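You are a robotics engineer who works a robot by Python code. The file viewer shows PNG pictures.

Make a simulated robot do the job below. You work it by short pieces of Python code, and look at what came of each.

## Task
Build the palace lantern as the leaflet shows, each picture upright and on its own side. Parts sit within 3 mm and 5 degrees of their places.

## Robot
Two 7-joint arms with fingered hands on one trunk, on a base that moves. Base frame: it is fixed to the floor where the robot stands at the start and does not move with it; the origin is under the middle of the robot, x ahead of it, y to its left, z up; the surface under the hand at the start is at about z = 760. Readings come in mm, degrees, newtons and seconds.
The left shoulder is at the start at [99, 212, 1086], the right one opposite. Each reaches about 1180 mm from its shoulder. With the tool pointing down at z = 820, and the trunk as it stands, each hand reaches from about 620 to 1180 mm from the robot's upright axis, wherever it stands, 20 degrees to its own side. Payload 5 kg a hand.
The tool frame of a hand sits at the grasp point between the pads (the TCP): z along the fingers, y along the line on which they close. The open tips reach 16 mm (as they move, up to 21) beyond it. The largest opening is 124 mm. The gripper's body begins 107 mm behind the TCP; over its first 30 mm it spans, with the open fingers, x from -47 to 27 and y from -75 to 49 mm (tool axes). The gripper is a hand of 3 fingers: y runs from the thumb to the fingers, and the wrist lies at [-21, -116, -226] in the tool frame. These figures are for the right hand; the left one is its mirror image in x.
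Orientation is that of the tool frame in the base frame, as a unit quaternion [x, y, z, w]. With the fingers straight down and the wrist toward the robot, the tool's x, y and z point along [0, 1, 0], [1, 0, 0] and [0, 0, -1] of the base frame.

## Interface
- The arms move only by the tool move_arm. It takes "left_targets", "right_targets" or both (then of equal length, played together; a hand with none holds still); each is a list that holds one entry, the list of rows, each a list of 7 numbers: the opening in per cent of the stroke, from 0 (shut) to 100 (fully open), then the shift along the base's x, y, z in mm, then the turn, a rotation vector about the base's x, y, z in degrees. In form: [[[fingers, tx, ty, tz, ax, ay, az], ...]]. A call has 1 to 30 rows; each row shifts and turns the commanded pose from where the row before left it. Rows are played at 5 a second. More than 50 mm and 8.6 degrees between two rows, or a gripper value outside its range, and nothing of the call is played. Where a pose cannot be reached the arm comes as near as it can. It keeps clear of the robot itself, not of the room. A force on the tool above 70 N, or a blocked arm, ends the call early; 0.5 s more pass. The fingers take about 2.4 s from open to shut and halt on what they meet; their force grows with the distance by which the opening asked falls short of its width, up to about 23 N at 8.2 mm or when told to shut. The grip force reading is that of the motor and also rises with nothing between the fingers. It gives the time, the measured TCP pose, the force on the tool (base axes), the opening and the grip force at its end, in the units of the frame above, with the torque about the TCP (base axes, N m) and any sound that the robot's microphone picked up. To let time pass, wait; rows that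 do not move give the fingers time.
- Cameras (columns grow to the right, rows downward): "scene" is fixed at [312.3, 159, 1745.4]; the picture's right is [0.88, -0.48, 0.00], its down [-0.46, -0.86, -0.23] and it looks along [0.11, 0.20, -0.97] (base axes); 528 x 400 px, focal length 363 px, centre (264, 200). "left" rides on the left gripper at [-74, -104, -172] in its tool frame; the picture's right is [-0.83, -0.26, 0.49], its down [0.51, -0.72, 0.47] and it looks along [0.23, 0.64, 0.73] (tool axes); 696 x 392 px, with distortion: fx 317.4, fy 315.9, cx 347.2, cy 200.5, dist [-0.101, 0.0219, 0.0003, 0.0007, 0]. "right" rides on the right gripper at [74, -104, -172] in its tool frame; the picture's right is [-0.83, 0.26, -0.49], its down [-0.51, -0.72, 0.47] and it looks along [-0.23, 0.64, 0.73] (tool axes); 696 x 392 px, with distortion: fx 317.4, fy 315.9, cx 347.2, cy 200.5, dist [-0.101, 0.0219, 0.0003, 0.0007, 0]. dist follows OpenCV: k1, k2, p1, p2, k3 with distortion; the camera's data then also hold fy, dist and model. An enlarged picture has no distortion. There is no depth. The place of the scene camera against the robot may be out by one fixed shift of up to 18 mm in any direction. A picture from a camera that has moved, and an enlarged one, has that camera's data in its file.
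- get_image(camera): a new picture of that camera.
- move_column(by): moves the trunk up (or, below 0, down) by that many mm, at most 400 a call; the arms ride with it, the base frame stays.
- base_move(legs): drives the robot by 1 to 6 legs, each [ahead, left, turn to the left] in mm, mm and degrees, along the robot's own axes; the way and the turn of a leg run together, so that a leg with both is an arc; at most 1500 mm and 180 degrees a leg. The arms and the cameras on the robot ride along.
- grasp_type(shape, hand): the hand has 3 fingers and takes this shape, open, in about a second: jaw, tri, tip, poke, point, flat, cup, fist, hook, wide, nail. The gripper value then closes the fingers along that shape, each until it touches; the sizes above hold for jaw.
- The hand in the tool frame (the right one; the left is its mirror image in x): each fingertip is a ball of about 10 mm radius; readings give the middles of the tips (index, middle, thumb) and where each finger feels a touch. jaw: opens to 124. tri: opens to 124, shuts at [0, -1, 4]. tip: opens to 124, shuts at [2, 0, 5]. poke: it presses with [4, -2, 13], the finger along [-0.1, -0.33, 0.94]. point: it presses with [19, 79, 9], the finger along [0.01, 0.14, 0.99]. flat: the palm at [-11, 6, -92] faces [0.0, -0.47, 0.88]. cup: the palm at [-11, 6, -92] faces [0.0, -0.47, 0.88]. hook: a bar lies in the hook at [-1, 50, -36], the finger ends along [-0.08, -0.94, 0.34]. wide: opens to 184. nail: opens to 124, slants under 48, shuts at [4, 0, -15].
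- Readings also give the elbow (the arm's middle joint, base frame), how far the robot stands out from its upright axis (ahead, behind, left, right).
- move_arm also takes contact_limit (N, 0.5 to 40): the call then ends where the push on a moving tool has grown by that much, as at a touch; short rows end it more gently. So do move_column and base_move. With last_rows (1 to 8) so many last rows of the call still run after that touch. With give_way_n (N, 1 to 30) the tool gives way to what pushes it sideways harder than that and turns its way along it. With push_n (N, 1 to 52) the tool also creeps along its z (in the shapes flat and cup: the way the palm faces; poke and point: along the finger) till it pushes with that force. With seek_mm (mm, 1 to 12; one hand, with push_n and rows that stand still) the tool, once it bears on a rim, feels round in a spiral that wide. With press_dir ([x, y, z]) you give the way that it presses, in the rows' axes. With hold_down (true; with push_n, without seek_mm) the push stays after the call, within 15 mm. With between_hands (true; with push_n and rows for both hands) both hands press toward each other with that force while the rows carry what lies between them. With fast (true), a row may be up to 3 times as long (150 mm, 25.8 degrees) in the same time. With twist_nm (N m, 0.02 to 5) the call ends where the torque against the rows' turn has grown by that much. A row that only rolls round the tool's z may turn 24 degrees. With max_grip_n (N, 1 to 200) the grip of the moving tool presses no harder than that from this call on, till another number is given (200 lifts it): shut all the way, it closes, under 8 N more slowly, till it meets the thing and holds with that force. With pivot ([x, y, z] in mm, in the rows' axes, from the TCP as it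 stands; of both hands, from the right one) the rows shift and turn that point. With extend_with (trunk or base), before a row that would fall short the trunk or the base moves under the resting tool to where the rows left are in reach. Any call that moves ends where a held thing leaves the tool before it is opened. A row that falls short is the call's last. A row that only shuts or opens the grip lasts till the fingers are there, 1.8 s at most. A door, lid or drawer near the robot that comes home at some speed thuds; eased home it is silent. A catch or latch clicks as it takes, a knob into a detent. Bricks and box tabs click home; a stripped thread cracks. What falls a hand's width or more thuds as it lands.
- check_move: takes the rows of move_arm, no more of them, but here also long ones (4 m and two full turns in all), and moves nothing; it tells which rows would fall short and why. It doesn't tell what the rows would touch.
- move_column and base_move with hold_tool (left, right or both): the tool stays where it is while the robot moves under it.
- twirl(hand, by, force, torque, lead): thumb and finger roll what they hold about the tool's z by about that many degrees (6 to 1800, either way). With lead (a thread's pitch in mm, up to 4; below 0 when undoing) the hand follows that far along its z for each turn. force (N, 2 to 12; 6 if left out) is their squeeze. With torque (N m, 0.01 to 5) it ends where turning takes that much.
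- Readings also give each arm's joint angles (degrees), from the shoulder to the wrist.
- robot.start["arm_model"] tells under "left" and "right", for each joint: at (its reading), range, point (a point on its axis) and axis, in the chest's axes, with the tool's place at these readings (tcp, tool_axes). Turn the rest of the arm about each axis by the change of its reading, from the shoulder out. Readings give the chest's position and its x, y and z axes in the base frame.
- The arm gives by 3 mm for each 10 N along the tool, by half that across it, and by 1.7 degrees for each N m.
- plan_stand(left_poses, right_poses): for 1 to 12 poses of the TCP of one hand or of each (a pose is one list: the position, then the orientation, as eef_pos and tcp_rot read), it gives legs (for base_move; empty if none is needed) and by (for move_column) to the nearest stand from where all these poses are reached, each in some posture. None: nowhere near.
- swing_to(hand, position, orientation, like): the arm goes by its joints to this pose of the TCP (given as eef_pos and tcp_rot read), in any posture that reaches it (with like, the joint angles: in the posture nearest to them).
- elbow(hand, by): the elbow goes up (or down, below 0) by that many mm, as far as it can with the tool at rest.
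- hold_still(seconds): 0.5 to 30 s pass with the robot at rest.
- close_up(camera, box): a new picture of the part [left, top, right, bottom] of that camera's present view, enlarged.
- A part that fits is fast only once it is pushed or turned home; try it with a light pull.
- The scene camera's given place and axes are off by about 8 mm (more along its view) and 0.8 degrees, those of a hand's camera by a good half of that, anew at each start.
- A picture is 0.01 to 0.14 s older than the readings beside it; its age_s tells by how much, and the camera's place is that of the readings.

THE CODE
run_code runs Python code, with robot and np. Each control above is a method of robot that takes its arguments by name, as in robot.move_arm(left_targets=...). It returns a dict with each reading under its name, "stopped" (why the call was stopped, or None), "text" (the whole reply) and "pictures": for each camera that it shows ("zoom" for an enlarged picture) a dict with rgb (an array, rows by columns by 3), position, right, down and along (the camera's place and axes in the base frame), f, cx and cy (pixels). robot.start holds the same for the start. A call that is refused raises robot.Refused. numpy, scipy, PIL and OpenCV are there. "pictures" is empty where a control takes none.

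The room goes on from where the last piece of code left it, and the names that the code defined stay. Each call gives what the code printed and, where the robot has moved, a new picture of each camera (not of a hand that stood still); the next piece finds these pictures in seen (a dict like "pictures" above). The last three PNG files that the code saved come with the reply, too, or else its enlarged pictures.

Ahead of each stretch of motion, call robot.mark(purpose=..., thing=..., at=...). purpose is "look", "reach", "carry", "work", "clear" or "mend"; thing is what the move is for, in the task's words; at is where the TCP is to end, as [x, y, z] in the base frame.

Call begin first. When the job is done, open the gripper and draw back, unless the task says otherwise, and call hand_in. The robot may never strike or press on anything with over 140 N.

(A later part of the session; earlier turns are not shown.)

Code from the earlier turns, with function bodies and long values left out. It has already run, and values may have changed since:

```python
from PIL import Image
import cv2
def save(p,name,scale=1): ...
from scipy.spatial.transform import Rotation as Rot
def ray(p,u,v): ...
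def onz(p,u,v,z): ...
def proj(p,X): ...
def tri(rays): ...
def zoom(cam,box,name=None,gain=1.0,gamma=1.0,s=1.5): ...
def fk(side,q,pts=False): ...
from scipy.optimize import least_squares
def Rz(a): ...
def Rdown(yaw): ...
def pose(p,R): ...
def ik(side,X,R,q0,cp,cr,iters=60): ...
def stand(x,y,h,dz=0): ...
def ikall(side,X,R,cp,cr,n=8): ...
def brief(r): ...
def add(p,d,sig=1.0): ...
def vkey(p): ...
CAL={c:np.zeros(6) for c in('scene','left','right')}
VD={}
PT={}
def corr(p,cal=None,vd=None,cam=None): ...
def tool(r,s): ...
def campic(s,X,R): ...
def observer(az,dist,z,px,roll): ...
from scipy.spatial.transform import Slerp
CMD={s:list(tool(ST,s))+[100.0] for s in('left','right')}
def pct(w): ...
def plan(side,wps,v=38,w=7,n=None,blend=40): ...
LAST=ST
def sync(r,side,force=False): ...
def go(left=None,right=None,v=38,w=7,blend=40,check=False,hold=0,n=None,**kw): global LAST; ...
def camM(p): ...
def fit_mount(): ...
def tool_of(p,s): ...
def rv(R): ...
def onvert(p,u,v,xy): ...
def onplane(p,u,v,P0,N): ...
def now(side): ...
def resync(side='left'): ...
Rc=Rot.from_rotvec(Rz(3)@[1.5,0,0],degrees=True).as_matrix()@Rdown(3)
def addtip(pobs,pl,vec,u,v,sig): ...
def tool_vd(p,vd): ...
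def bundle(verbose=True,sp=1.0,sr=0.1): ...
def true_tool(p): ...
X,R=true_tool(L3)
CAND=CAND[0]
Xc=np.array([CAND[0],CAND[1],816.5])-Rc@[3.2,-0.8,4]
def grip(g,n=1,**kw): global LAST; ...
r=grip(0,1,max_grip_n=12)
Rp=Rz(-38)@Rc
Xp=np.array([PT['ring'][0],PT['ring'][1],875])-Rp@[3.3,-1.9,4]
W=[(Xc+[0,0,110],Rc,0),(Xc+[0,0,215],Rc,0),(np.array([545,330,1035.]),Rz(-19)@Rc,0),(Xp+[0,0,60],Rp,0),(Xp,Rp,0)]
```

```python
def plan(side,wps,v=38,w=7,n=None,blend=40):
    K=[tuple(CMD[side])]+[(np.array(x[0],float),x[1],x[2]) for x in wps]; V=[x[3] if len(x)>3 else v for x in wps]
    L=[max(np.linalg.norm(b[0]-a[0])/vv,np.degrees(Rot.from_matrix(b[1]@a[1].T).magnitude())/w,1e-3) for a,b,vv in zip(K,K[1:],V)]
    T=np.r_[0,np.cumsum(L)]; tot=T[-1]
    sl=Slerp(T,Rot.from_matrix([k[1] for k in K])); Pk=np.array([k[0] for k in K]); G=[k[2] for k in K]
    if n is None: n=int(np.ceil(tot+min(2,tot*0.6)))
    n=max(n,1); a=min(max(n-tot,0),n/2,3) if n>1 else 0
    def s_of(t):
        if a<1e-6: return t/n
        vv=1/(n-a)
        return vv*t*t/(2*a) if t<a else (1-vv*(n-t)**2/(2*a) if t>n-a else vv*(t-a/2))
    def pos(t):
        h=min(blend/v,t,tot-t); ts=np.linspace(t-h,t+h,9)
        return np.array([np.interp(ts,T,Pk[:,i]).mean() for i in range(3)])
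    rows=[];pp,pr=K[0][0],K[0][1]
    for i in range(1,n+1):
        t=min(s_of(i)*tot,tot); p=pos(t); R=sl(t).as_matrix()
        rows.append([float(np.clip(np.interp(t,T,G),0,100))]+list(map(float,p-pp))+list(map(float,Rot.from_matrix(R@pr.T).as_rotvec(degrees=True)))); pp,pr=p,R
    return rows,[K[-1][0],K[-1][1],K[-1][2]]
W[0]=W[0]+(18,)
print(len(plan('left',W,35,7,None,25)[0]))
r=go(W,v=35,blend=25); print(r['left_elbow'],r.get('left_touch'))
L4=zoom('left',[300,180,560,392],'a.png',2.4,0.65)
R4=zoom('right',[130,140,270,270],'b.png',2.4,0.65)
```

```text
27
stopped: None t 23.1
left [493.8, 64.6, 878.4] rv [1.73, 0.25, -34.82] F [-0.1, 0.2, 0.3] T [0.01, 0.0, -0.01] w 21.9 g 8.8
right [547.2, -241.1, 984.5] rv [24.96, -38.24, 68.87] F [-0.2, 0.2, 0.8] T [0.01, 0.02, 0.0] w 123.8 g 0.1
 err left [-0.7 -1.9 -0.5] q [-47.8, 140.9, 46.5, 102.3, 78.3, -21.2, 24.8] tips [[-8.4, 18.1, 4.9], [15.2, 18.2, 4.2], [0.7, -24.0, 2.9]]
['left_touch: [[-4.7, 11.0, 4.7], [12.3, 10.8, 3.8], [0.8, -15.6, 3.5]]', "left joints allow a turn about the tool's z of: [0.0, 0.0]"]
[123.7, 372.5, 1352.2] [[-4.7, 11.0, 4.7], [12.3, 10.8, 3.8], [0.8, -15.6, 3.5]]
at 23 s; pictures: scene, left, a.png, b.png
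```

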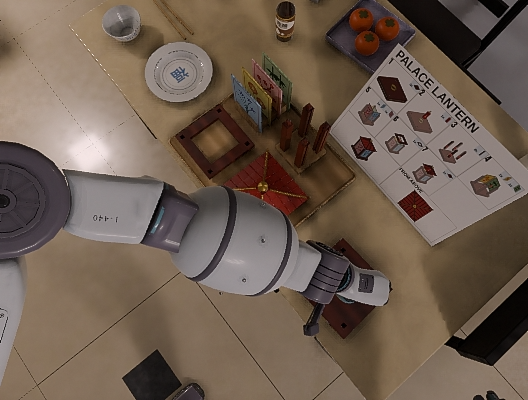

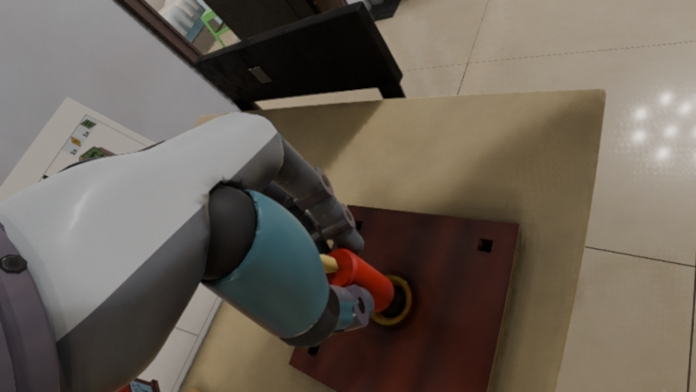

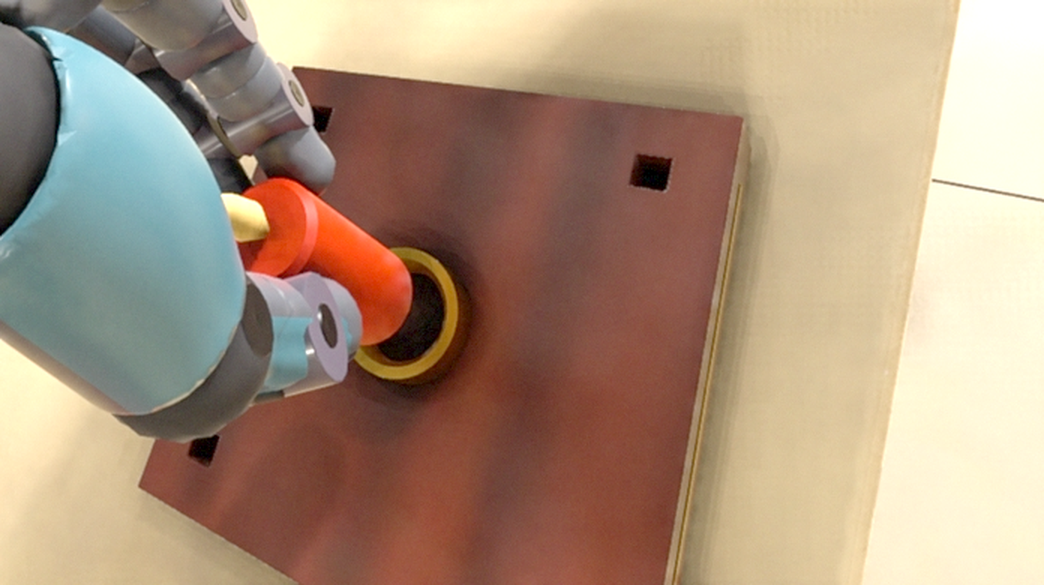

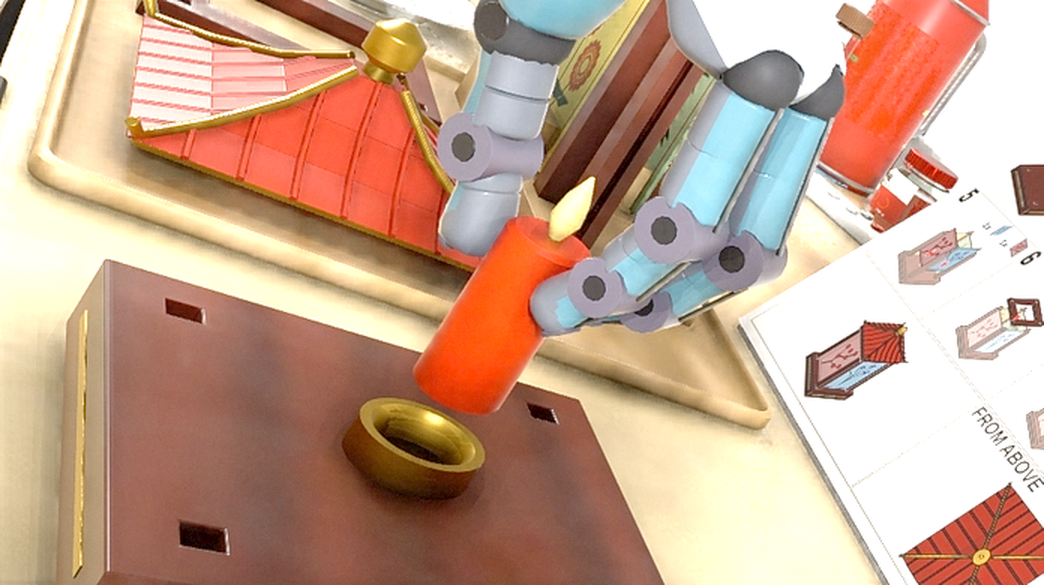

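```python
def loc(p,d,sp=1.2,sr=0.12,sig=1.0,keep=True):
    N=list(d); P=np.array([PT[n] if isinstance(n,str) else n for n in N]); uv=np.array([d[n] for n in N],float)
    f=lambda x: np.r_[((np.atleast_2d(proj(corr(p,None,x),P))-uv)/sig).ravel(),x/([sp]*3+[sr]*3)]
    s=least_squares(f,np.zeros(6)); VD[vkey(p)]=s.x
    print('loc',p['cam'],s.x.round(2).tolist(),'res',(s.fun[:-6]*sig).round(1).tolist())
    if keep: add(p,{n:d[n] for n in N if isinstance(n,str)},sig)
def draw(p,segs,name,col=(0,255,0),pts=None):
    im=p['rgb'].copy(); q=corr(p)
    for s in segs:
        uv=np.atleast_2d(proj(q,s)); cv2.polylines(im,[np.round(uv*16).astype(np.int32)],False,col,1,cv2.LINE_AA,4)
    if pts is not None:
        for uv in np.atleast_2d(proj(q,pts)): cv2.circle(im,tuple(np.round(uv*16).astype(int).tolist()),40,(0,255,255),1,cv2.LINE_AA,4)
    Image.fromarray(im).save(name)
def circ(c,r,ax=(0,0,1)):
    ax=np.array(ax,float);ax/=np.linalg.norm(ax); e1=np.cross(ax,[0,1,0]);e1/=np.linalg.norm(e1);e2=np.cross(ax,e1)
    t=np.linspace(0,2*np.pi,60); return np.array(c)+r*(np.outer(np.cos(t),e1)+np.outer(np.sin(t),e2))
loc(L4,dict(cFR=(292,66),cNR=(742,116),hNR=(651,172.5),cFL=(138,486)))
loc(R4,dict(cNL=(107,260),cFL=(579,398),hNL=(185.5,310.5),hFL=(542,412.5),hNR=(204.5,537.5),ring=(422,435)))
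def linedist(o,d,P,A):
    n=np.cross(d,A); return abs((P-o)@n)/np.linalg.norm(n)
sil=[(R4,416,367),(R4,460,297),(R4,506,225),(R4,502,401),(R4,535,349),(L4,315,196),(L4,395,255)]
def cres(x):
    B=x[:3];A=np.array([x[3],x[4],1]);A/=np.linalg.norm(A)
    out=[linedist(*ray(corr(p),u,v),B,A)-15 for p,u,v in sil]
    for p,u,v in [(L4,411,298),(L4,395,333),(L4,372,346),(R4,480,414),(R4,440,404)]:
        o,d=ray(corr(p),u,v); X=o+d*((B-o)@A)/(d@A); out.append(np.linalg.norm(X-B)-14.5)
    out+=list((proj(corr(R4),B+A*85)-[593,178])/4)
    return out
s=least_squares(cres,[495,70,828,0,0]); print(s.x[:3],np.degrees(s.x[3:]),np.round(s.fun,1)); CB=s.x[:3]; A=np.array([s.x[3],s.x[4],1])
for p,n in((L4,'a.png'),(R4,'b.png')): draw(p,[circ(CB,15,A),circ(CB+A*60,15,A),circ(PT['ring'],20),circ(PT['ring'],16)],n)
print(true_tool(L4)[0],CMD['left'][0])
```

```text
loc left [0.6, 0.12, 0.4, 0.05, -0.02, -0.0] res [0.8, 0.1, -0.2, 0.6, -0.1, -1.0, -0.6, 0.2]
loc right [-0.18, -0.72, -0.22, -0.09, 0.08, -0.05] res [0.2, -1.4, -0.2, 1.0, -0.5, 1.0, 0.1, 0.3, -0.3, -0.1, 0.8, -0.4]
[495.8  70.6 824.3] [ 0.4 -1.4] [-0.8 -0.4 -0.2 -0.3 -0.7  0.4 -0.  -0.4  0.1  0.6 -0.2  1.  -1.3  2.3]
[495.1  65.5 880.6] [494.5  66.5 878.9]
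at 23 s; pictures: a.png, b.png
```

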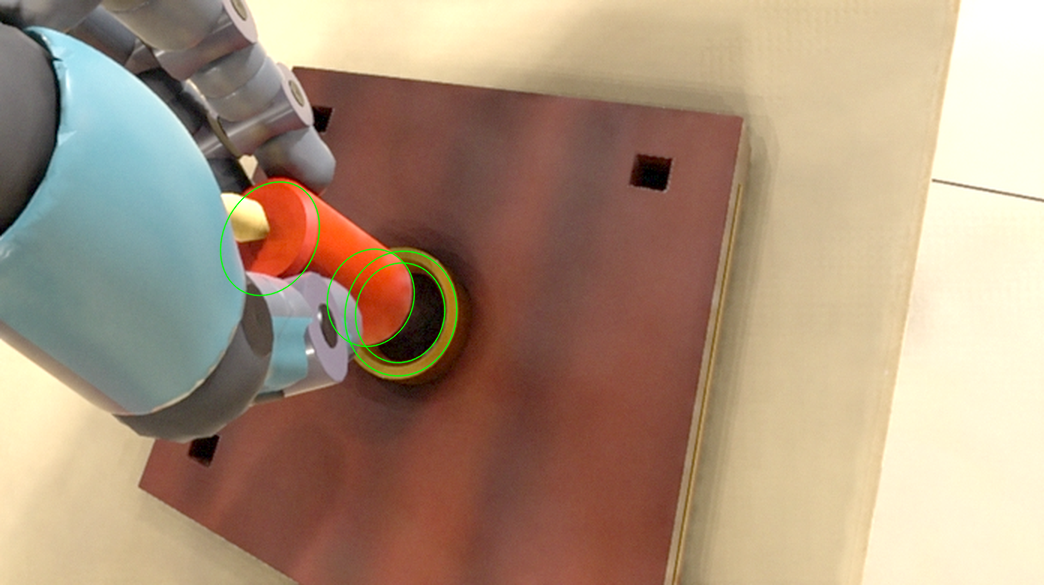

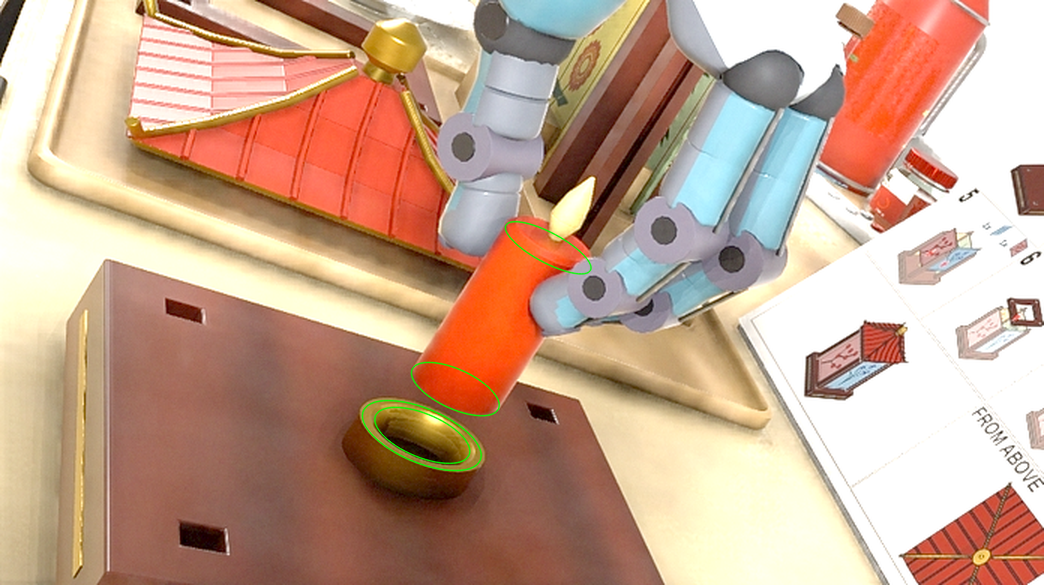

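```python
PC=np.mean([PT[k] for k in('hFL','hFR','hNR','hNL')],0); print(PC)
X0=CMD['left'][0].copy(); d=np.r_[PC[:2]-CB[:2],0]
robot.mark(purpose='carry',thing='candle',at=list(X0+d-[0,0,32]))
r=go([(X0+d-[0,0,12],Rp,0,6),(X0+d-[0,0,40],Rp,0,3)],v=6,blend=3,contact_limit=5)
R5=zoom('right',[130,140,270,270],'b.png',2.4,0.65)
```

```text
[495.3  70.4 792.3]
stopped: stopped in row 12 (left hand): the force on the tool changed by as much as was asked; the commanded pose now lies on the row's line, as far along as the tool got t 26.1
left [492.3, 65.2, 848.1] rv [1.81, 0.16, -34.97] F [0.1, 0.4, 1.7] T [-0.03, -0.06, 0.02] w 20.8 g 11.1
right [546.9, -241.3, 984.4] rv [24.96, -38.24, 68.87] F [0.1, -0.8, 0.3] T [0.03, 0.02, 0.0] w 123.8 g 0.1
 err left [0. 0. 0.] q [-52.1, 141.0, 47.4, 100.8, 73.3, -20.2, 27.6] tips [[-9.2, 18.0, 3.7], [16.0, 16.7, 5.0], [0.7, -24.0, 2.9]]
['left_touch: [[-5.3, 11.9, 5.3], [12.0, 10.2, 5.2], [1.4, -16.1, 3.8]]', "left joints allow a turn about the tool's z of: [0.0, -80.0]", 'heard: snap', "stopped in row 12 (left hand): the force on the tool changed by as much as was asked; the commanded pose now lies on the row's line, as far along as the tool got"]
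at 26 s; pictures: scene, left, b.png
```

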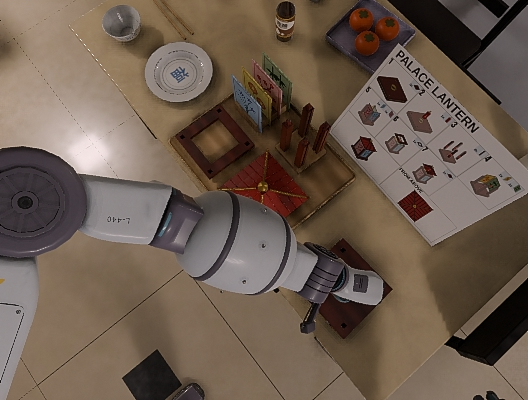

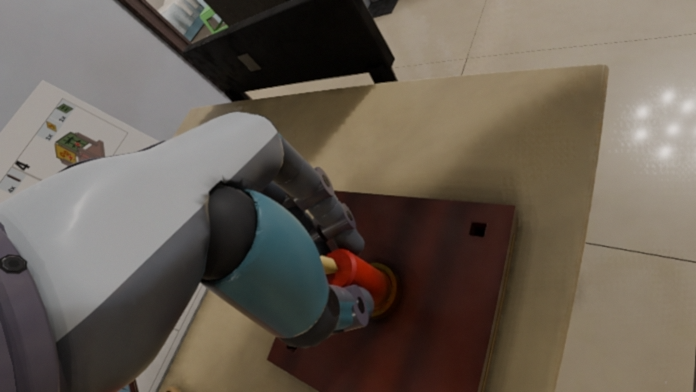

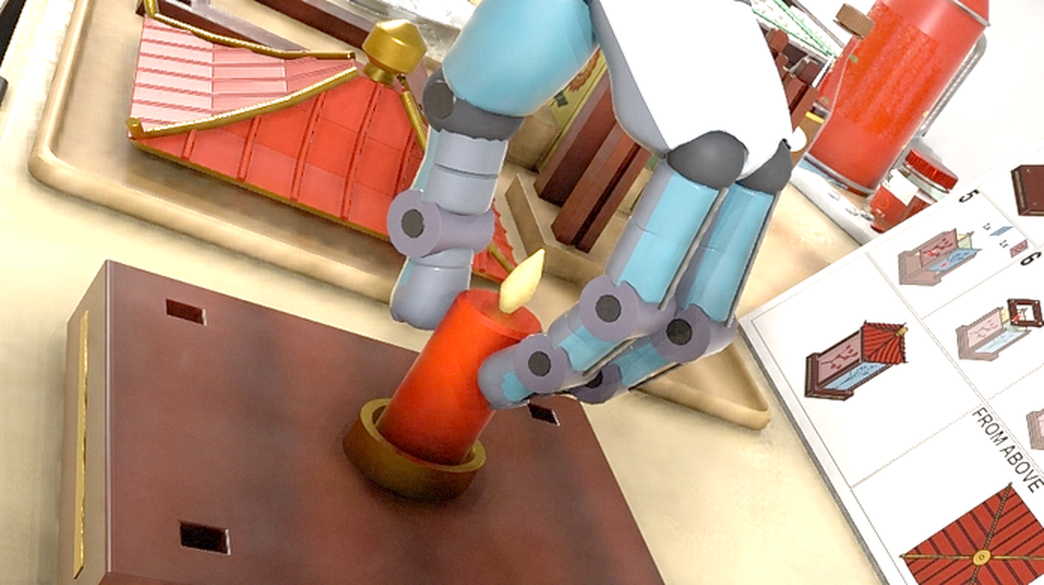

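```python
loc(R5,dict(cNL=(108,260),cFL=(579,398),hNL=(186.5,311.5),hNR=(205,537.5)),keep=False)
print('flame tip',onvert(R5,545,249,PC),'expected',PC[2]+85)
def pull(dz=1.6):
    global LAST
    g=CMD['left'][2]
    r=robot.move_arm(left_targets=[[[g,0,0,dz/2,0,0,0]]*2+[[g,0,0,0,0,0,0]]*3],contact_limit=8)
    CMD['left'][0]=CMD['left'][0]+[0,0,dz]; LAST=r; brief(r); print(r.get('left_mean force'),[l for l in r['text'].split('\n') if 'heard' in l]); return r
robot.mark(purpose='work',thing='candle',at=list(CMD['left'][0]+[0,0,1.6]))
pull(1.6)
```

```text
loc right [-0.09, -0.76, -0.29, -0.1, 0.08, -0.04] res [0.1, -1.1, 0.4, 1.2, -0.7, 0.3, 0.2, -0.1]
flame tip (array([495.6,  70.4, 882.8]), np.float64(0.3)) expected 877.3422952168655
stopped: None t 27.2
left [492.5, 65.5, 848.3] rv [1.81, 0.16, -34.97] F [0.3, -0.4, -2.8] T [-0.03, -0.06, 0.03] w 21.4 g 12.0
right [547.3, -241.3, 984.4] rv [24.96, -38.24, 68.87] F [-0.1, 0.1, -0.4] T [0.0, 0.0, -0.01] w 123.8 g 0.1
[-0.11, -0.48, -2.37] []
at 27 s; pictures: scene
```

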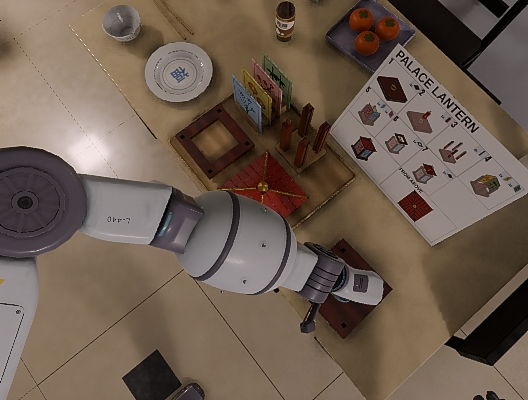

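```python
print(onvert(R4,593,178,PC)[0],onvert(R5,545,249,PC)[0])
bundle(False); PC=np.mean([PT[k] for k in('hFL','hFR','hNR','hNL')],0)
def yawof(a,b): d=np.array(b)-a; return np.degrees(np.arctan2(d[1],d[0]))
YP=np.mean([yawof(PT['hNL'],PT['hFL']),yawof(PT['hNR'],PT['hFR']),yawof(PT['hNR'],PT['hNL'])-90,yawof(PT['hFR'],PT['hFL'])-90])
YH=np.mean([yawof(PT['pA'],PT['pD']),yawof(PT['pB'],PT['pC']),yawof(PT['pB'],PT['pA'])-90,yawof(PT['pC'],PT['pD'])-90])
print(PC,YP,YH,[PT[k] for k in('pA','pB','pC','pD')],CAL['left'].round(2).tolist())
def chk(poses):
    rows=[];pp,pr=CMD['left'][:2]
    for p,R in poses:
        p=np.array(p,float); rows.append([30]+list(p-pp)+list(Rot.from_matrix(R@pr.T).as_rotvec(degrees=True))); pp,pr=p,R
    print(robot.check_move(left_targets=[rows])['text'])
def at(n,z): return np.array([PT[n][0],PT[n][1],z])
up=[(CMD['left'][0]+[0,0,100],CMD['left'][1])]
chk(up+[(at('pC',1000),Rdown(YH)),(at('pC',922),Rdown(YH)),(at('pC',1020),Rdown(YH)),(at('hFR',1000),Rdown(YP-90)),(at('hFR',930),Rdown(YP-90)),(at('hFR',1000),Rdown(YP-90)),
 (at('pA',1000),Rdown(YH)),(at('pA',922),Rdown(YH)),(at('pA',1100),Rdown(YH)),(at('hNR',1100),Rdown(YP)),(at('hNR',930),Rdown(YP))])
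```

```text
[496.5  70.2 912.5] [495.6  70.4 882.8]
[494.9  70.6 792.3] 13.995607692744878 10.37291272426603 [array([550. , 470.1, 943.9]), array([561.1, 409.5, 944. ]), array([625.8, 420.8, 944. ]), array([614. , 481.7, 943.9])] [-2.85, -1.16, -1.99, 0.34, 0.08, 0.25]
left hand would fall short: row 6 (row 6: joint 1, 2 at its end (1 is at the shoulder); short by 24.0 mm and 0.0 degrees; another posture of the arm reaches the last pose; with extend_with the robot looks for a place from which the rows are in reach)
left fingertips at the last pose, as now bent (base frame): [[468.0, -12.0, 926.0], [461.0, 11.0, 925.0], [425.0, -14.0, 927.0]]
at 27 s; pictures: scene
```

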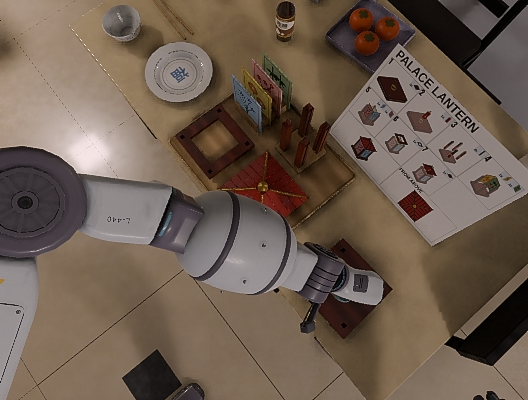

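```python
Cp2=np.array(LAST['chest position']); CR2=np.array(LAST['chest axes']).T
def show(X,y,n=8):
    r=ikall('left',X,Rdown(y),Cp2,CR2,n); seen_=[]
    for m,q in r:
        if not any(np.abs(q-s).max()<20 for s in seen_):
            seen_.append(q); print('  ',int(m),q.round(),(CR2@fk('left',q,True)[2][3]+Cp2).round())
for nm,X,y in [('C',at('pC',1030),YH),('FR',at('hFR',930),YP-90),('NR',at('hNR',930),YP),('NL',at('hNL',930),YP),('FL',at('hFL',930),YP-90)]:
    print(nm); show(X,y)
```

```text
C
   55 [106.  49. -76.  67.  71. -59.  18.] [  66.  423. 1223.]
   41 [ 89.  42. -40.  67.  52. -73.  10.] [  86.  386. 1125.]
   11 [-45. 135.  50.  67. 102. -38.  19.] [  80.  402. 1367.]
   11 [127. -11. 113.  67. -75. -57. -66.] [ 277.   55. 1349.]
   10 [125. -12. 110.  67. 108.  58. 114.] [ 279.   50. 1337.]
FR
   41 [ 92.  30. -64.  74. -85.  74. 128.] [ 159.  308. 1111.]
   36 [ 87.  27. -55.  74.  89. -79. -51.] [ 157.  292. 1080.]
NR
   26 [ 110.   40.  -98.  118. -136.   78.  -92.] [ 129.  374. 1223.]
   9 [  48.   -3.  -17.  118.   -8. -105.   16.] [ 25.  34. 838.]
   1 [-52. 145.  60. 118.  49. -66. 100.] [ 152.  345. 1341.]
NL
   22 [  87.   55.  -71.  122. -140.   80. -112.] [   2.  439. 1131.]
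   22 [ 71.  49. -52. 122.  36. -87.  59.] [ -11.  410. 1051.]
   22 [109.  56. -98. 122.  44. -71.  79.] [  22.  449. 1230.]
   13 [-42. 133.  46. 122.  46. -55.  96.] [  62.  411. 1379.]
FL
   38 [ 91.  40. -62.  74. -79.  77. 120.] [ 105.  369. 1122.]
   33 [ 86.  37. -53.  74.  95. -82. -60.] [ 105.  354. 1091.]
   6 [-59. 140.  65.  74. 138. -55. -74.] [ 127.  377. 1290.]
   1 [129. -21. 130.  74.  93.  88.  43.] [ 275.  -34. 1351.]
at 27 s; pictures: none, as the robot has not moved
```

```python
qa,e,m=ik('left',CMD['left'][0]+[0,0,170],CMD['left'][1],LAST['left_joint angles'],Cp2,CR2,8); print(qa,e)
for like in ([95,44,-52,67,58,-68,14],[106,49,-76,67,71,-59,18],[75,42,-22,67,42,-78,0]):
    qb,e,m=ik('left',at('pC',1030),Rdown(YH),like,Cp2,CR2,8); print(qb,e)
    for t in np.linspace(0,1,7):
        x,R_,P,_=fk('left',qa+(qb-qa)*t,True); print('  ',CR2@x+Cp2,(CR2@R_)[:,2].round(2).tolist(),CR2@P[3]+Cp2)
```

```text
[-34.5 139.6  46.  105.6  98.2 -27.4  12.1] 1.759732397282533e-12
[ 94.1  45.4 -51.9  66.9  59.  -68.3  13.1] 2.449144977582323e-13
   [ 492.2   65.2 1019.7] [0.01, 0.03, -1.0] [  81.9  374.5 1436.8]
   [ 483.4  381.2 1144.1] [0.12, 0.23, -0.97] [ -77.3  440.8 1467.1]
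   [ 373.   607.9 1178. ] [0.12, 0.26, -0.96] [-207.3  480.3 1405.2]
   [ 296.8  707.8 1097.7] [0.1, 0.14, -0.98] [-255.8  497.1 1286.4]
   [338.1 685.  988.1] [0.09, -0.02, -1.0] [-203.9  492.4 1171.2]
   [474.7 573.4 951.5] [0.04, -0.1, -0.99] [ -75.2  463.1 1118.4]
   [ 625.6  420.8 1030. ] [0.0, -0.0, -1.0] [  75.9  404.1 1158.8]
[106.4  49.5 -75.8  66.9  71.3 -59.3  17.7] 4.883979990671972e-13
   [ 492.2   65.2 1019.7] [0.01, 0.03, -1.0] [  81.9  374.5 1436.8]
   [ 474.6  391.4 1137.3] [0.1, 0.21, -0.97] [ -81.5  437.7 1475.6]
   [ 357.3  614.6 1158.5] [0.11, 0.2, -0.97] [-214.8  476.5 1416.2]
   [ 289.1  698.2 1065.2] [0.11, 0.05, -0.99] [-261.1  495.6 1299.2]
   [345.9 657.7 957.8] [0.1, -0.12, -0.99] [-203.7  496.1 1192.6]
   [485.9 543.8 936.3] [0.04, -0.17, -0.99] [ -73.7  474.  1158.4]
   [ 625.6  420.8 1030. ] [0.0, -0.0, -1.0] [  66.1  422.9 1223.1]
[ 83.5  34.8 -23.3  66.9  40.7 -79.4   3.4] 2.1833508815577777e-13
   [ 492.2   65.2 1019.7] [0.01, 0.03, -1.0] [  81.9  374.5 1436.8]
   [ 491.1  379.5 1159.7] [0.16, 0.26, -0.95] [ -80.1  447.5 1454.2]
   [ 379.9  615.8 1206.3] [0.15, 0.33, -0.93] [-209.8  487.4 1379.3]
   [ 292.3  731.6 1130. ] [0.11, 0.25, -0.96] [-254.8  497.4 1247.6]
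   [ 322.5  720.7 1010.2] [0.08, 0.09, -0.99] [-196.5  479.2 1119.4]
   [461.7 604.8 957.7] [0.04, -0.03, -1.0] [ -57.8  430.9 1053.9]
   [ 625.6  420.8 1030. ] [0.0, -0.0, -1.0] [ 106.1  349.3 1083.2]
at 27 s; pictures: none, as the robot has not moved
```

```python
X0=CMD['left'][0].copy()
robot.mark(purpose='clear',thing='candle',at=[520,170,1130])
grip(pct(46),1)
r=go([(X0+[0,0,70],Rp,pct(46),25),(X0+[0,0,120],Rp,pct(46)),(np.array([520,170,1130.]),Rdown(-15),pct(46))],v=42)
robot.mark(purpose='reach',thing='post',at=list(at('pC',1120)))
P_=pose(at('pC',1120),Rdown(YH))
try:
    r=robot.swing_to(hand='left',position=P_[:3],orientation=P_[3:],like=[100,44,-50,67,62,-78,10]); print(r['text']); LAST=r; CMD['left'][:2]=[at('pC',1120),Rdown(YH)]
except robot.Refused as e: print('refused',e)
```

```text
stopped: None t 28.7
left [493.4, 66.5, 850.7] rv [1.81, 0.16, -34.97] F [-0.2, 0.0, 0.1] T [0.02, -0.01, 0.02] w 45.5 g 0.1
right [547.1, -241.3, 984.3] rv [24.96, -38.24, 68.87] F [-0.5, 0.8, 0.5] T [-0.01, 0.0, 0.0] w 123.8 g 0.1
['left_fingertips: [[-8.5, 31.7, 4.1], [14.7, 32.1, 5.5], [0.4, -33.4, 3.9]]', 'right_fingertips: [[8.5, 71.4, 4.3], [-15.8, 72.4, 5.2], [-0.2, -71.9, 1.8]]']
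stopped: None t 31.4
left [519.4, 170.4, 1129.8] rv [-0.33, -0.33, -14.79] F [-0.2, 0.3, -0.1] T [0.01, 0.01, 0.02] w 45.5 g 0.1
right [547.2, -241.2, 984.2] rv [24.96, -38.24, 68.87] F [0.5, 0.3, -0.4] T [0.01, -0.01, 0.0] w 123.8 g 0.0
 err left [-0.6  0.4 -0.2] q [-28.7, 132.5, 49.7, 100.5, 97.7, -39.7, 23.5] tips [[-8.8, 33.2, 4.6], [14.7, 32.1, 5.5], [0.4, -33.4, 3.9]]
["left joints allow a turn about the tool's z of: [110.0, -100.0]"]
time_s: 39.3
left_eef_pos: [626.4, 421.4, 1120.7]
left_tcp_rot: [0.641, 0.767, 0.001, 0.0]
left_wrist_force: [-0.1, -1.1, -0.2]
left_ft_torque: [0.0, -0.02, -0.01]
left_width: 45.5
left_grip_force: 0.0
left_shape: jaw
left_fingertips: [[-8.8, 33.2, 4.6], [14.7, 32.1, 5.5], [0.4, -33.4, 3.9]]
left_joint angles: [99.7, 44.2, -49.0, 66.1, 58.7, -75.7, 11.4]
left_elbow: [89.9, 398.8, 1190.2]
right_eef_pos: [547.2, -241.5, 984.4]
right_tcp_rot: [0.142, 0.92, 0.357, 0.075]
right_wrist_force: [-0.4, -0.4, -0.3]
right_ft_torque: [0.0, -0.02, 0.02]
right_width: 123.8
right_grip_force: 0.2
right_shape: jaw
right_fingertips: [[8.5, 71.4, 4.3], [-15.8, 72.4, 5.2], [-0.2, -71.9, 1.8]]
right_joint angles: [60.1, 59.0, -41.5, 102.2, 129.4, -31.8, -68.1]
right_elbow: [141.6, -748.4, 1062.3]
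trunk travel left (down, up): [-458.0, 106.0]
robot x, y, heading: [-215.3, -197.8, 11.5]
stands out: [1027.0, 260.0, 618.0, 704.0]
chest position: [-168.5, -188.9, 1273.8]
chest axes: [[0.8887, 0.1806, -0.4213], [-0.1991, 0.98, 0.0002], [0.4129, 0.0837, 0.9069]]
at 39 s; pictures: scene, left
```

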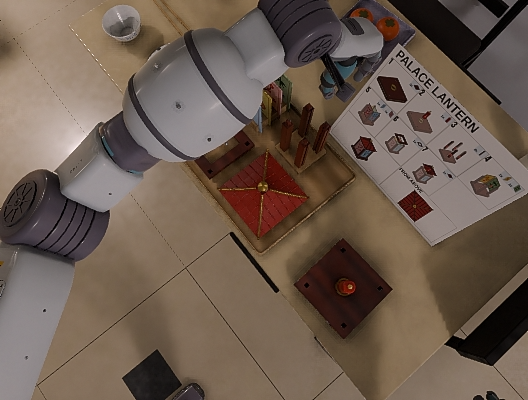

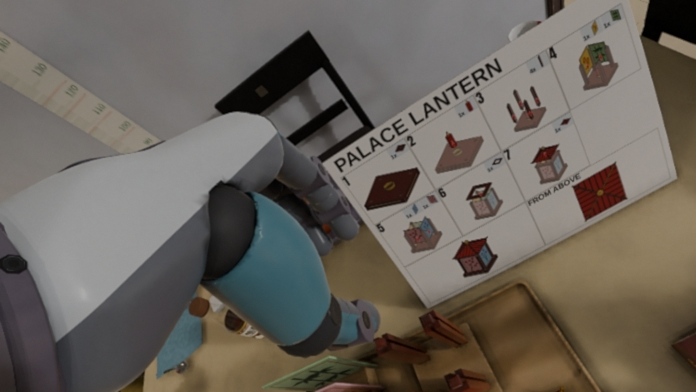

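```python
r=robot.grasp_type(shape='tip',hand='left'); LAST=r; print(r['left_fingertips'],r['left_width'],r['left_shape'])
CMD['left'][2]=100
robot.mark(purpose='reach',thing='post',at=list(at('pC',975)))
r=go([(at('pC',975),Rdown(YH),pct(34))],v=20,hold=2)
L5=zoom('left',[300,170,560,392],'a.png',2.4,0.65)
R5=zoom('right',[200,60,320,190],'b.png',2.0,0.65)
chk([(at('pC',922),Rdown(YH)),(at('pC',1020),Rdown(YH)),(at('hFR',1020),Rdown(YP-90)),(at('hFR',930),Rdown(YP-90)),(at('hFR',1000),Rdown(YP-90)),
 (at('pA',1000),Rdown(YH)),(at('pA',922),Rdown(YH)),(at('pA',1100),Rdown(YH)),(at('hNR',1100),Rdown(YP)),(at('hNR',930),Rdown(YP))])
```

```text
[[-0.4, 71.0, 3.2], [13.2, -4.5, -52.0], [0.4, -71.1, 3.9]] 116.0 tip
stopped: None t 43.1
left [626.7, 421.2, 973.4] rv [0.16, -0.16, 10.23] F [0.2, 0.0, 0.9] T [0.03, 0.0, -0.03] w 34.2 g 0.1
right [547.1, -241.3, 984.4] rv [24.96, -38.24, 68.87] F [-0.2, -0.2, -0.6] T [-0.01, 0.01, -0.03] w 123.8 g 0.1
 err left [ 0.9  0.4 -1.6] q [89.3, 44.8, -50.7, 66.4, 57.1, -64.4, 12.8] tips [[-1.9, 25.8, 4.6], [12.4, -3.7, -56.6], [-0.1, -27.5, 4.2]]
['left_mean force: [-0.19, 0.19, -0.3]', "left joints allow a turn about the tool's z of: [60.0, -110.0]"]
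every row is in reach
left fingertips at the last pose, as now bent (base frame): [[473.0, -4.0, 925.0], [440.0, 3.0, 987.0], [421.0, -15.0, 926.0]]
at 43 s; pictures: scene, left, a.png, b.png
```

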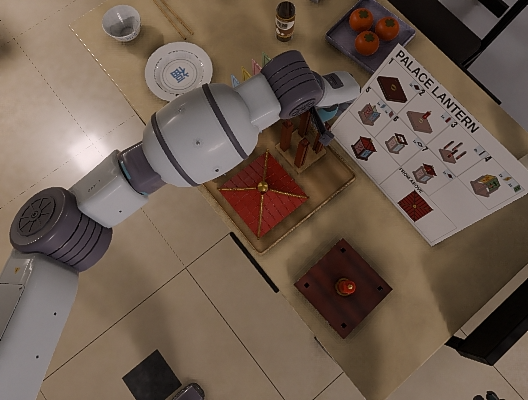

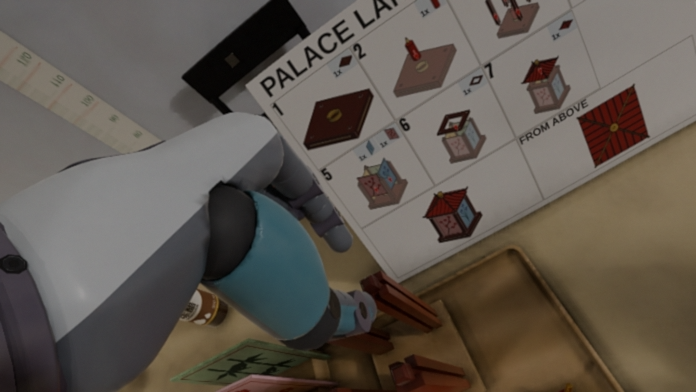

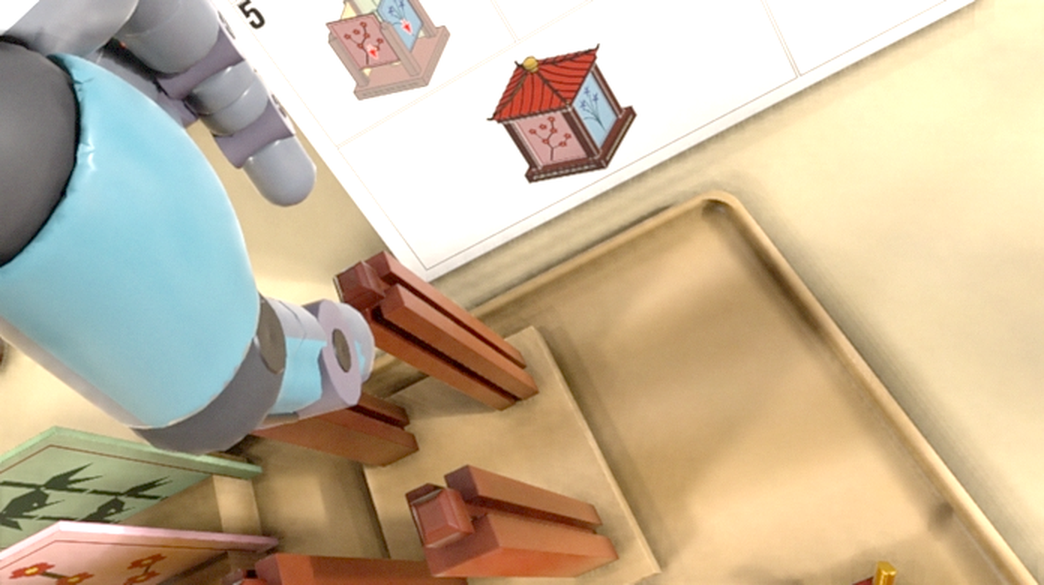

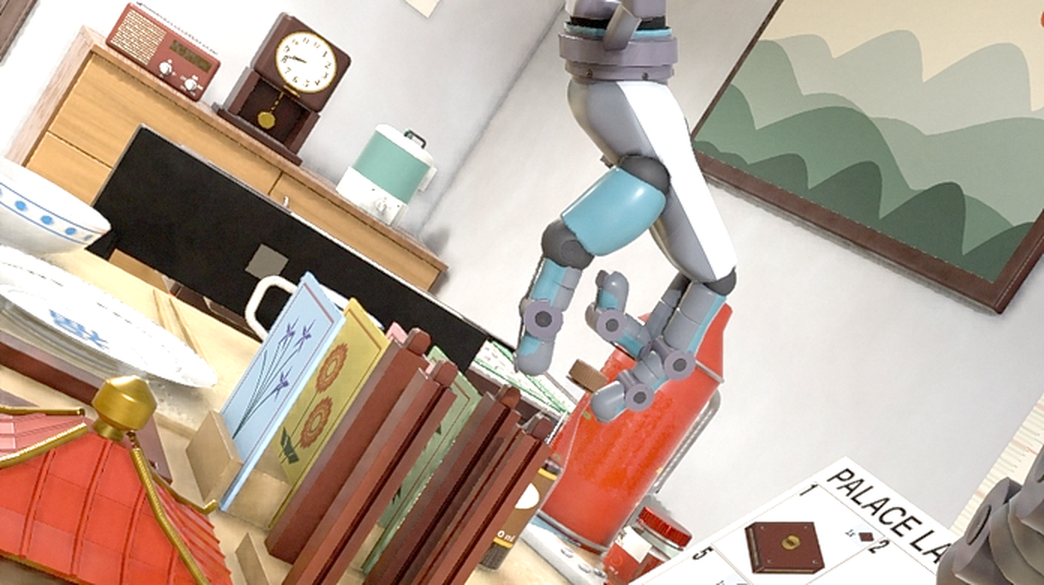

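```python
loc(L5,dict(pC=(347,284),pB=(431,516),holdFR=(532,326),gTR=(53,427),kTR=(60,522)),sig=1.5)
X,R=true_tool(L5); print(X,rv(R),CMD['left'][0])
loc(R5,dict(pA=(420,332),pB=(446,363),pD=(512,389),pC=(542,417),bTL=(308,272),yTL=(352,298)),keep=False)
for n,(u,v),x in [('itip',(606,405),-2),('DIP',(640,398),-14),('PIP',(677,364),-16),('mtip',(613,287),12),('mDIP',(613,326),1),('ttip',(533,357),0),('IP',(543,319),-12)]:
    print(n,R.T@(onplane(R5,u,v,X+R[:,0]*x,R[:,0])-X))
```

```text
loc left [0.25, -0.76, 1.76, 0.08, 0.07, 0.09] res [3.0, -3.7, -1.3, -0.4, -0.4, 1.3, 0.5, 2.0, -2.1, 1.3]
[626.6 421.2 975.2] [0.24, -0.21, 10.25] [625.8 420.8 975. ]
loc right [0.62, -0.01, 0.18, -0.05, -0.06, -0.02] res [0.4, 1.0, 1.0, -0.1, -0.9, -2.8, 0.3, 1.1, -0.6, 0.5, -0.1, 0.5]
itip [-2.  28.   4.4]
DIP [-14.   38.2 -11.2]
PIP [-16.   45.3 -41. ]
mtip [ 12.   -3.  -57.4]
mDIP [  1.    5.3 -38.3]
ttip [ -0.  -26.2   2.6]
IP [-12.  -38.5 -20.2]
at 43 s; pictures: none, as the robot has not moved
```

```python
CMD['left'][0]=(X+CMD['left'][0])/2
Rg=Rdown(YH)
def postgrip(n): return at(n,921)-Rg@[-1,0,4]
Xg=postgrip('pC')
robot.mark(purpose='reach',thing='post',at=list(Xg))
r=go([(Xg,Rg,pct(34))],v=14)
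r=grip(0,3,max_grip_n=200); print(r.get('left_mean force'))
a=zoom('left',[300,170,560,392],'a.png',2.4,0.65)
```

```text
stopped: None t 44.7
left [625.4, 420.8, 924.6] rv [0.16, -0.16, 10.23] F [0.1, 0.9, 0.3] T [0.02, 0.01, 0.03] w 34.7 g 0.0
right [547.1, -241.3, 984.5] rv [24.96, -38.24, 68.87] F [0.9, 0.0, 0.2] T [0.0, 0.0, 0.0] w 123.8 g 0.2
 err left [-0.2 -1.  -0.4] q [86.0, 44.1, -50.5, 65.1, 56.1, -60.7, 12.4] tips [[-1.9, 25.8, 4.6], [12.4, -3.7, -56.6], [0.1, -27.7, 4.0]]
["left joints allow a turn about the tool's z of: [60.0, -110.0]"]
stopped: None t 46.6
left [623.8, 423.3, 926.1] rv [0.08, -0.24, 10.96] F [0.3, 3.1, 0.7] T [-0.02, -0.06, 0.34] w 10.2 g 23.1
right [547.0, -241.0, 984.4] rv [24.96, -38.24, 68.87] F [-0.1, 1.3, -0.3] T [0.01, 0.02, 0.01] w 123.8 g 0.1
['left_fingertips: [[-16.6, 13.2, 5.1], [14.1, -3.4, -67.8], [-1.0, -16.9, 3.5]]', 'left_touch: [[-16.2, 5.6, 5.1], -, [-2.3, -10.8, 2.4]]', 'right_fingertips: [[8.5, 71.4, 4.3], [-15.8, 72.4, 5.2], [-0.2, -71.9, 1.8]]']
[0.06, 1.14, 0.35]
at 47 s; pictures: scene, left, a.png
```

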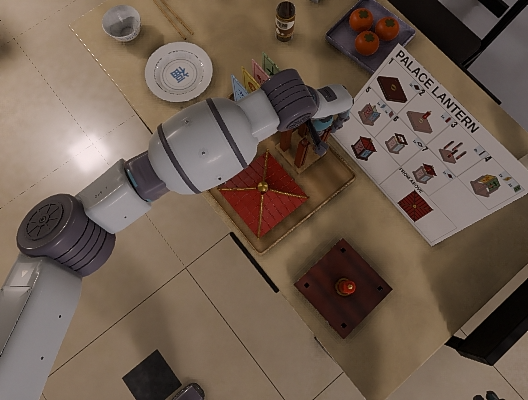

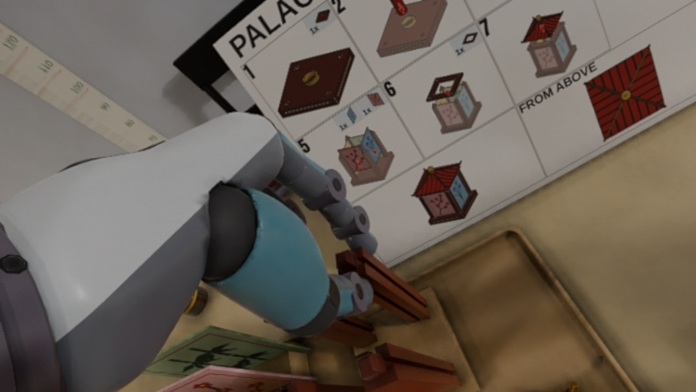

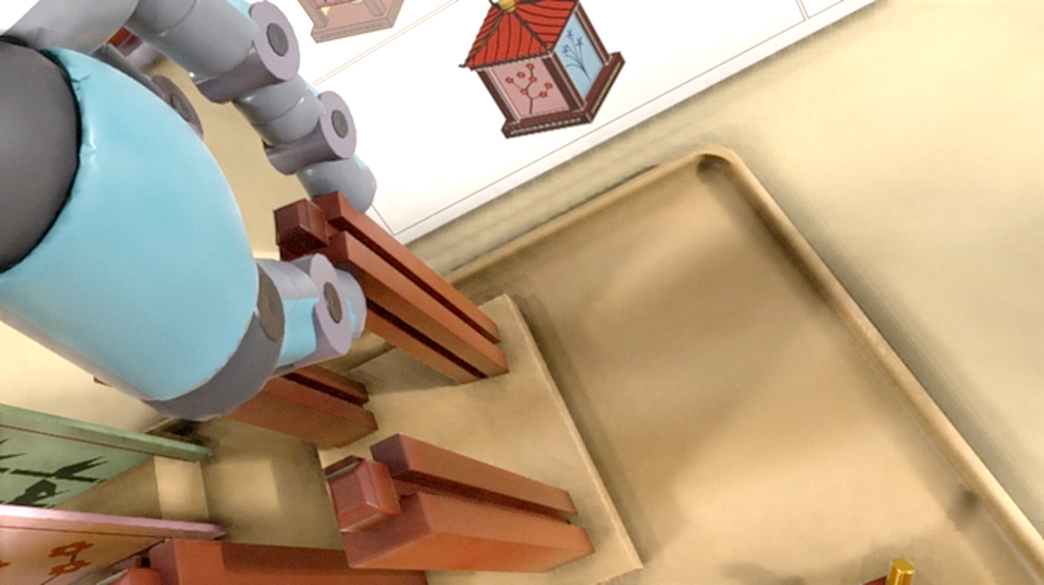

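```python
b=zoom('left',[320,215,400,290],'b.png',2.4,0.65)
robot.mark(purpose='mend',thing='post',at=list(Xg))
r=grip(pct(32),1)
L6=zoom('left',[300,170,560,392],'a.png',2.4,0.65)
c=zoom('scene',[268,85,358,175],'c.png',1.9,0.7)
```

```text
stopped: None t 48.0
left [625.3, 421.0, 924.8] rv [0.16, -0.16, 10.23] F [-1.3, 0.1, 0.2] T [-0.02, 0.01, -0.03] w 31.2 g 0.0
right [547.1, -241.3, 984.4] rv [24.96, -38.24, 68.87] F [-0.3, -0.1, -0.2] T [-0.04, 0.0, -0.01] w 123.8 g 0.1
['left_fingertips: [[-2.1, 26.6, 4.4], [12.8, -4.7, -56.8], [-0.1, -27.2, 4.4]]', 'right_fingertips: [[8.5, 71.4, 4.3], [-15.8, 72.4, 5.2], [-0.2, -71.9, 1.8]]']
at 48 s; pictures: scene, left, b.png, a.png, c.png
```

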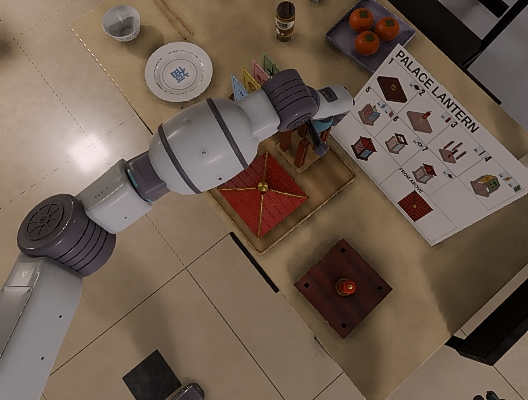

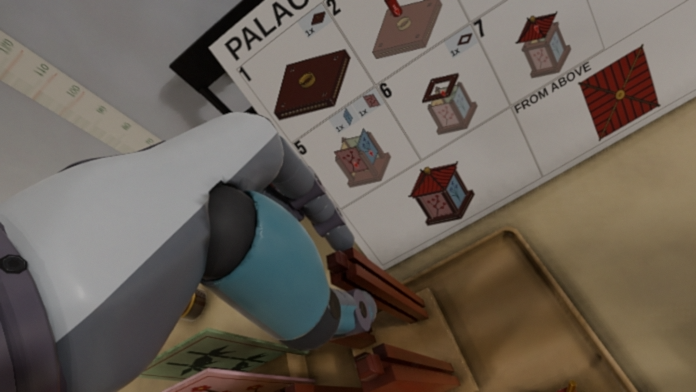

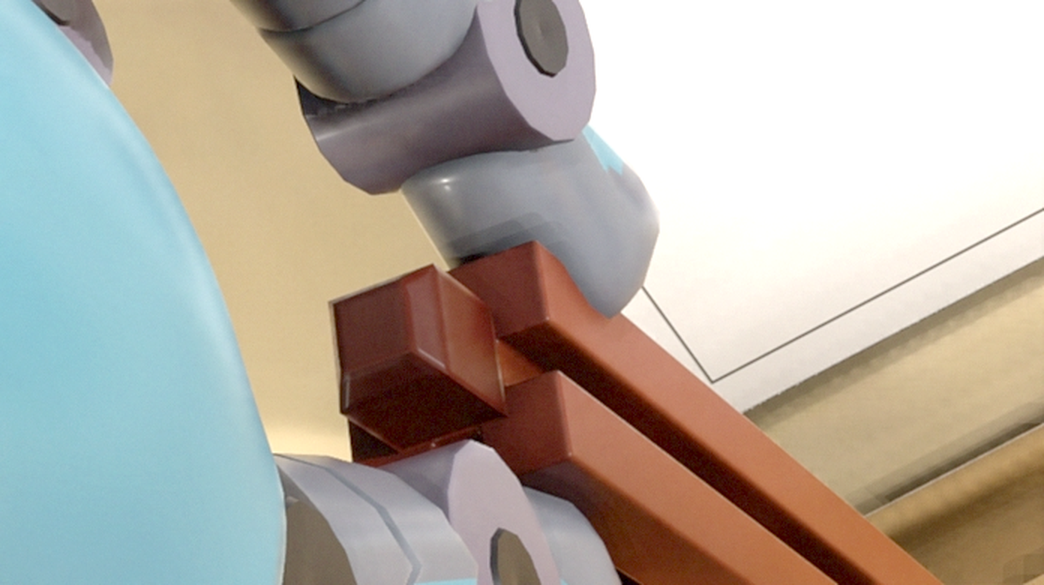

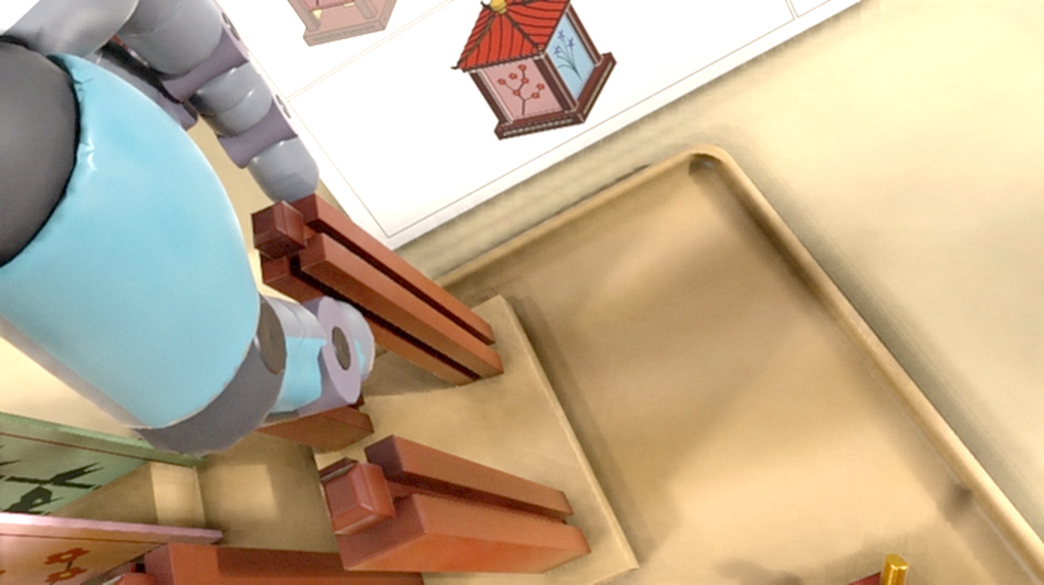

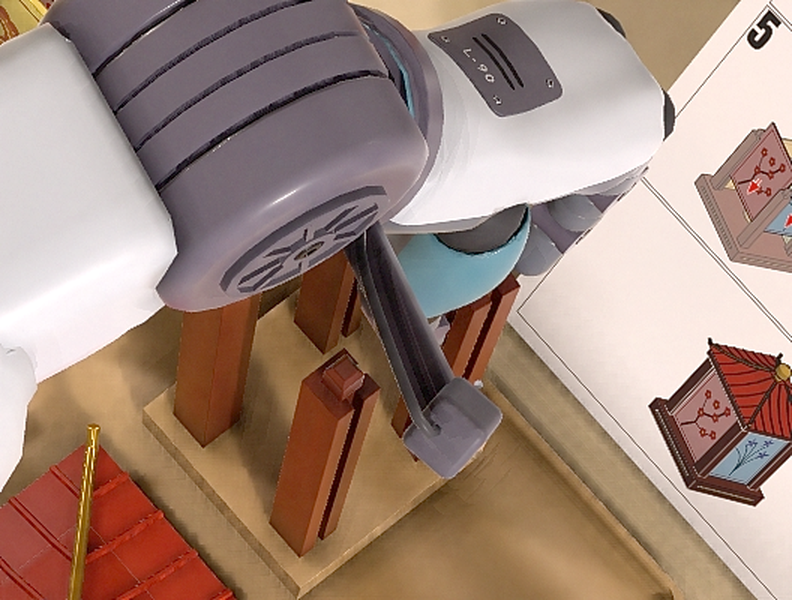

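```python
loc(L6,dict(pB=(345,496),holdFR=(500,295),kTR=(5,514)),sig=1.5,keep=False)
X,R=true_tool(L6); print(X,rv(R))
pc=onz(corr(L6),264,228,PT['pC'][2]); print('tenon top',pc,PT['pC'],R.T@(pc-X))
r=grip(0,3,max_grip_n=7); print(r.get('left_mean force'))
a=zoom('left',[300,170,560,392],'a.png',2.4,0.65)
```

```text
loc left [-0.71, -7.31, 15.06, 0.91, 0.18, -0.11] res [11.3, -3.5, 5.1, 6.6, -21.5, -4.6]
[623.4 417.9 941.9] [1.04, -0.17, 10.16]
tenon top [630.9 426.6 944. ] [625.8 420.8 944. ] [ 7.2  8.9 -1.9]
stopped: None t 49.9
left [625.3, 421.1, 924.8] rv [0.16, -0.16, 10.23] F [0.3, -0.4, 0.3] T [0.02, -0.01, -0.03] w 14.7 g 6.5
right [547.1, -241.3, 984.4] rv [24.96, -38.24, 68.87] F [-0.7, -0.8, -0.1] T [0.01, 0.0, -0.01] w 123.8 g 0.0
['left_fingertips: [[-2.5, 15.0, 4.7], [11.5, -4.7, -69.0], [0.2, -16.7, 3.2]]', 'left_touch: [[-2.6, 6.8, 5.2], -, [-0.9, -8.3, 2.3]]', 'right_fingertips: [[8.5, 71.4, 4.3], [-15.8, 72.4, 5.2], [-0.2, -71.9, 1.8]]']
[0.09, 0.01, 0.2]
at 50 s; pictures: scene, left, a.png
```

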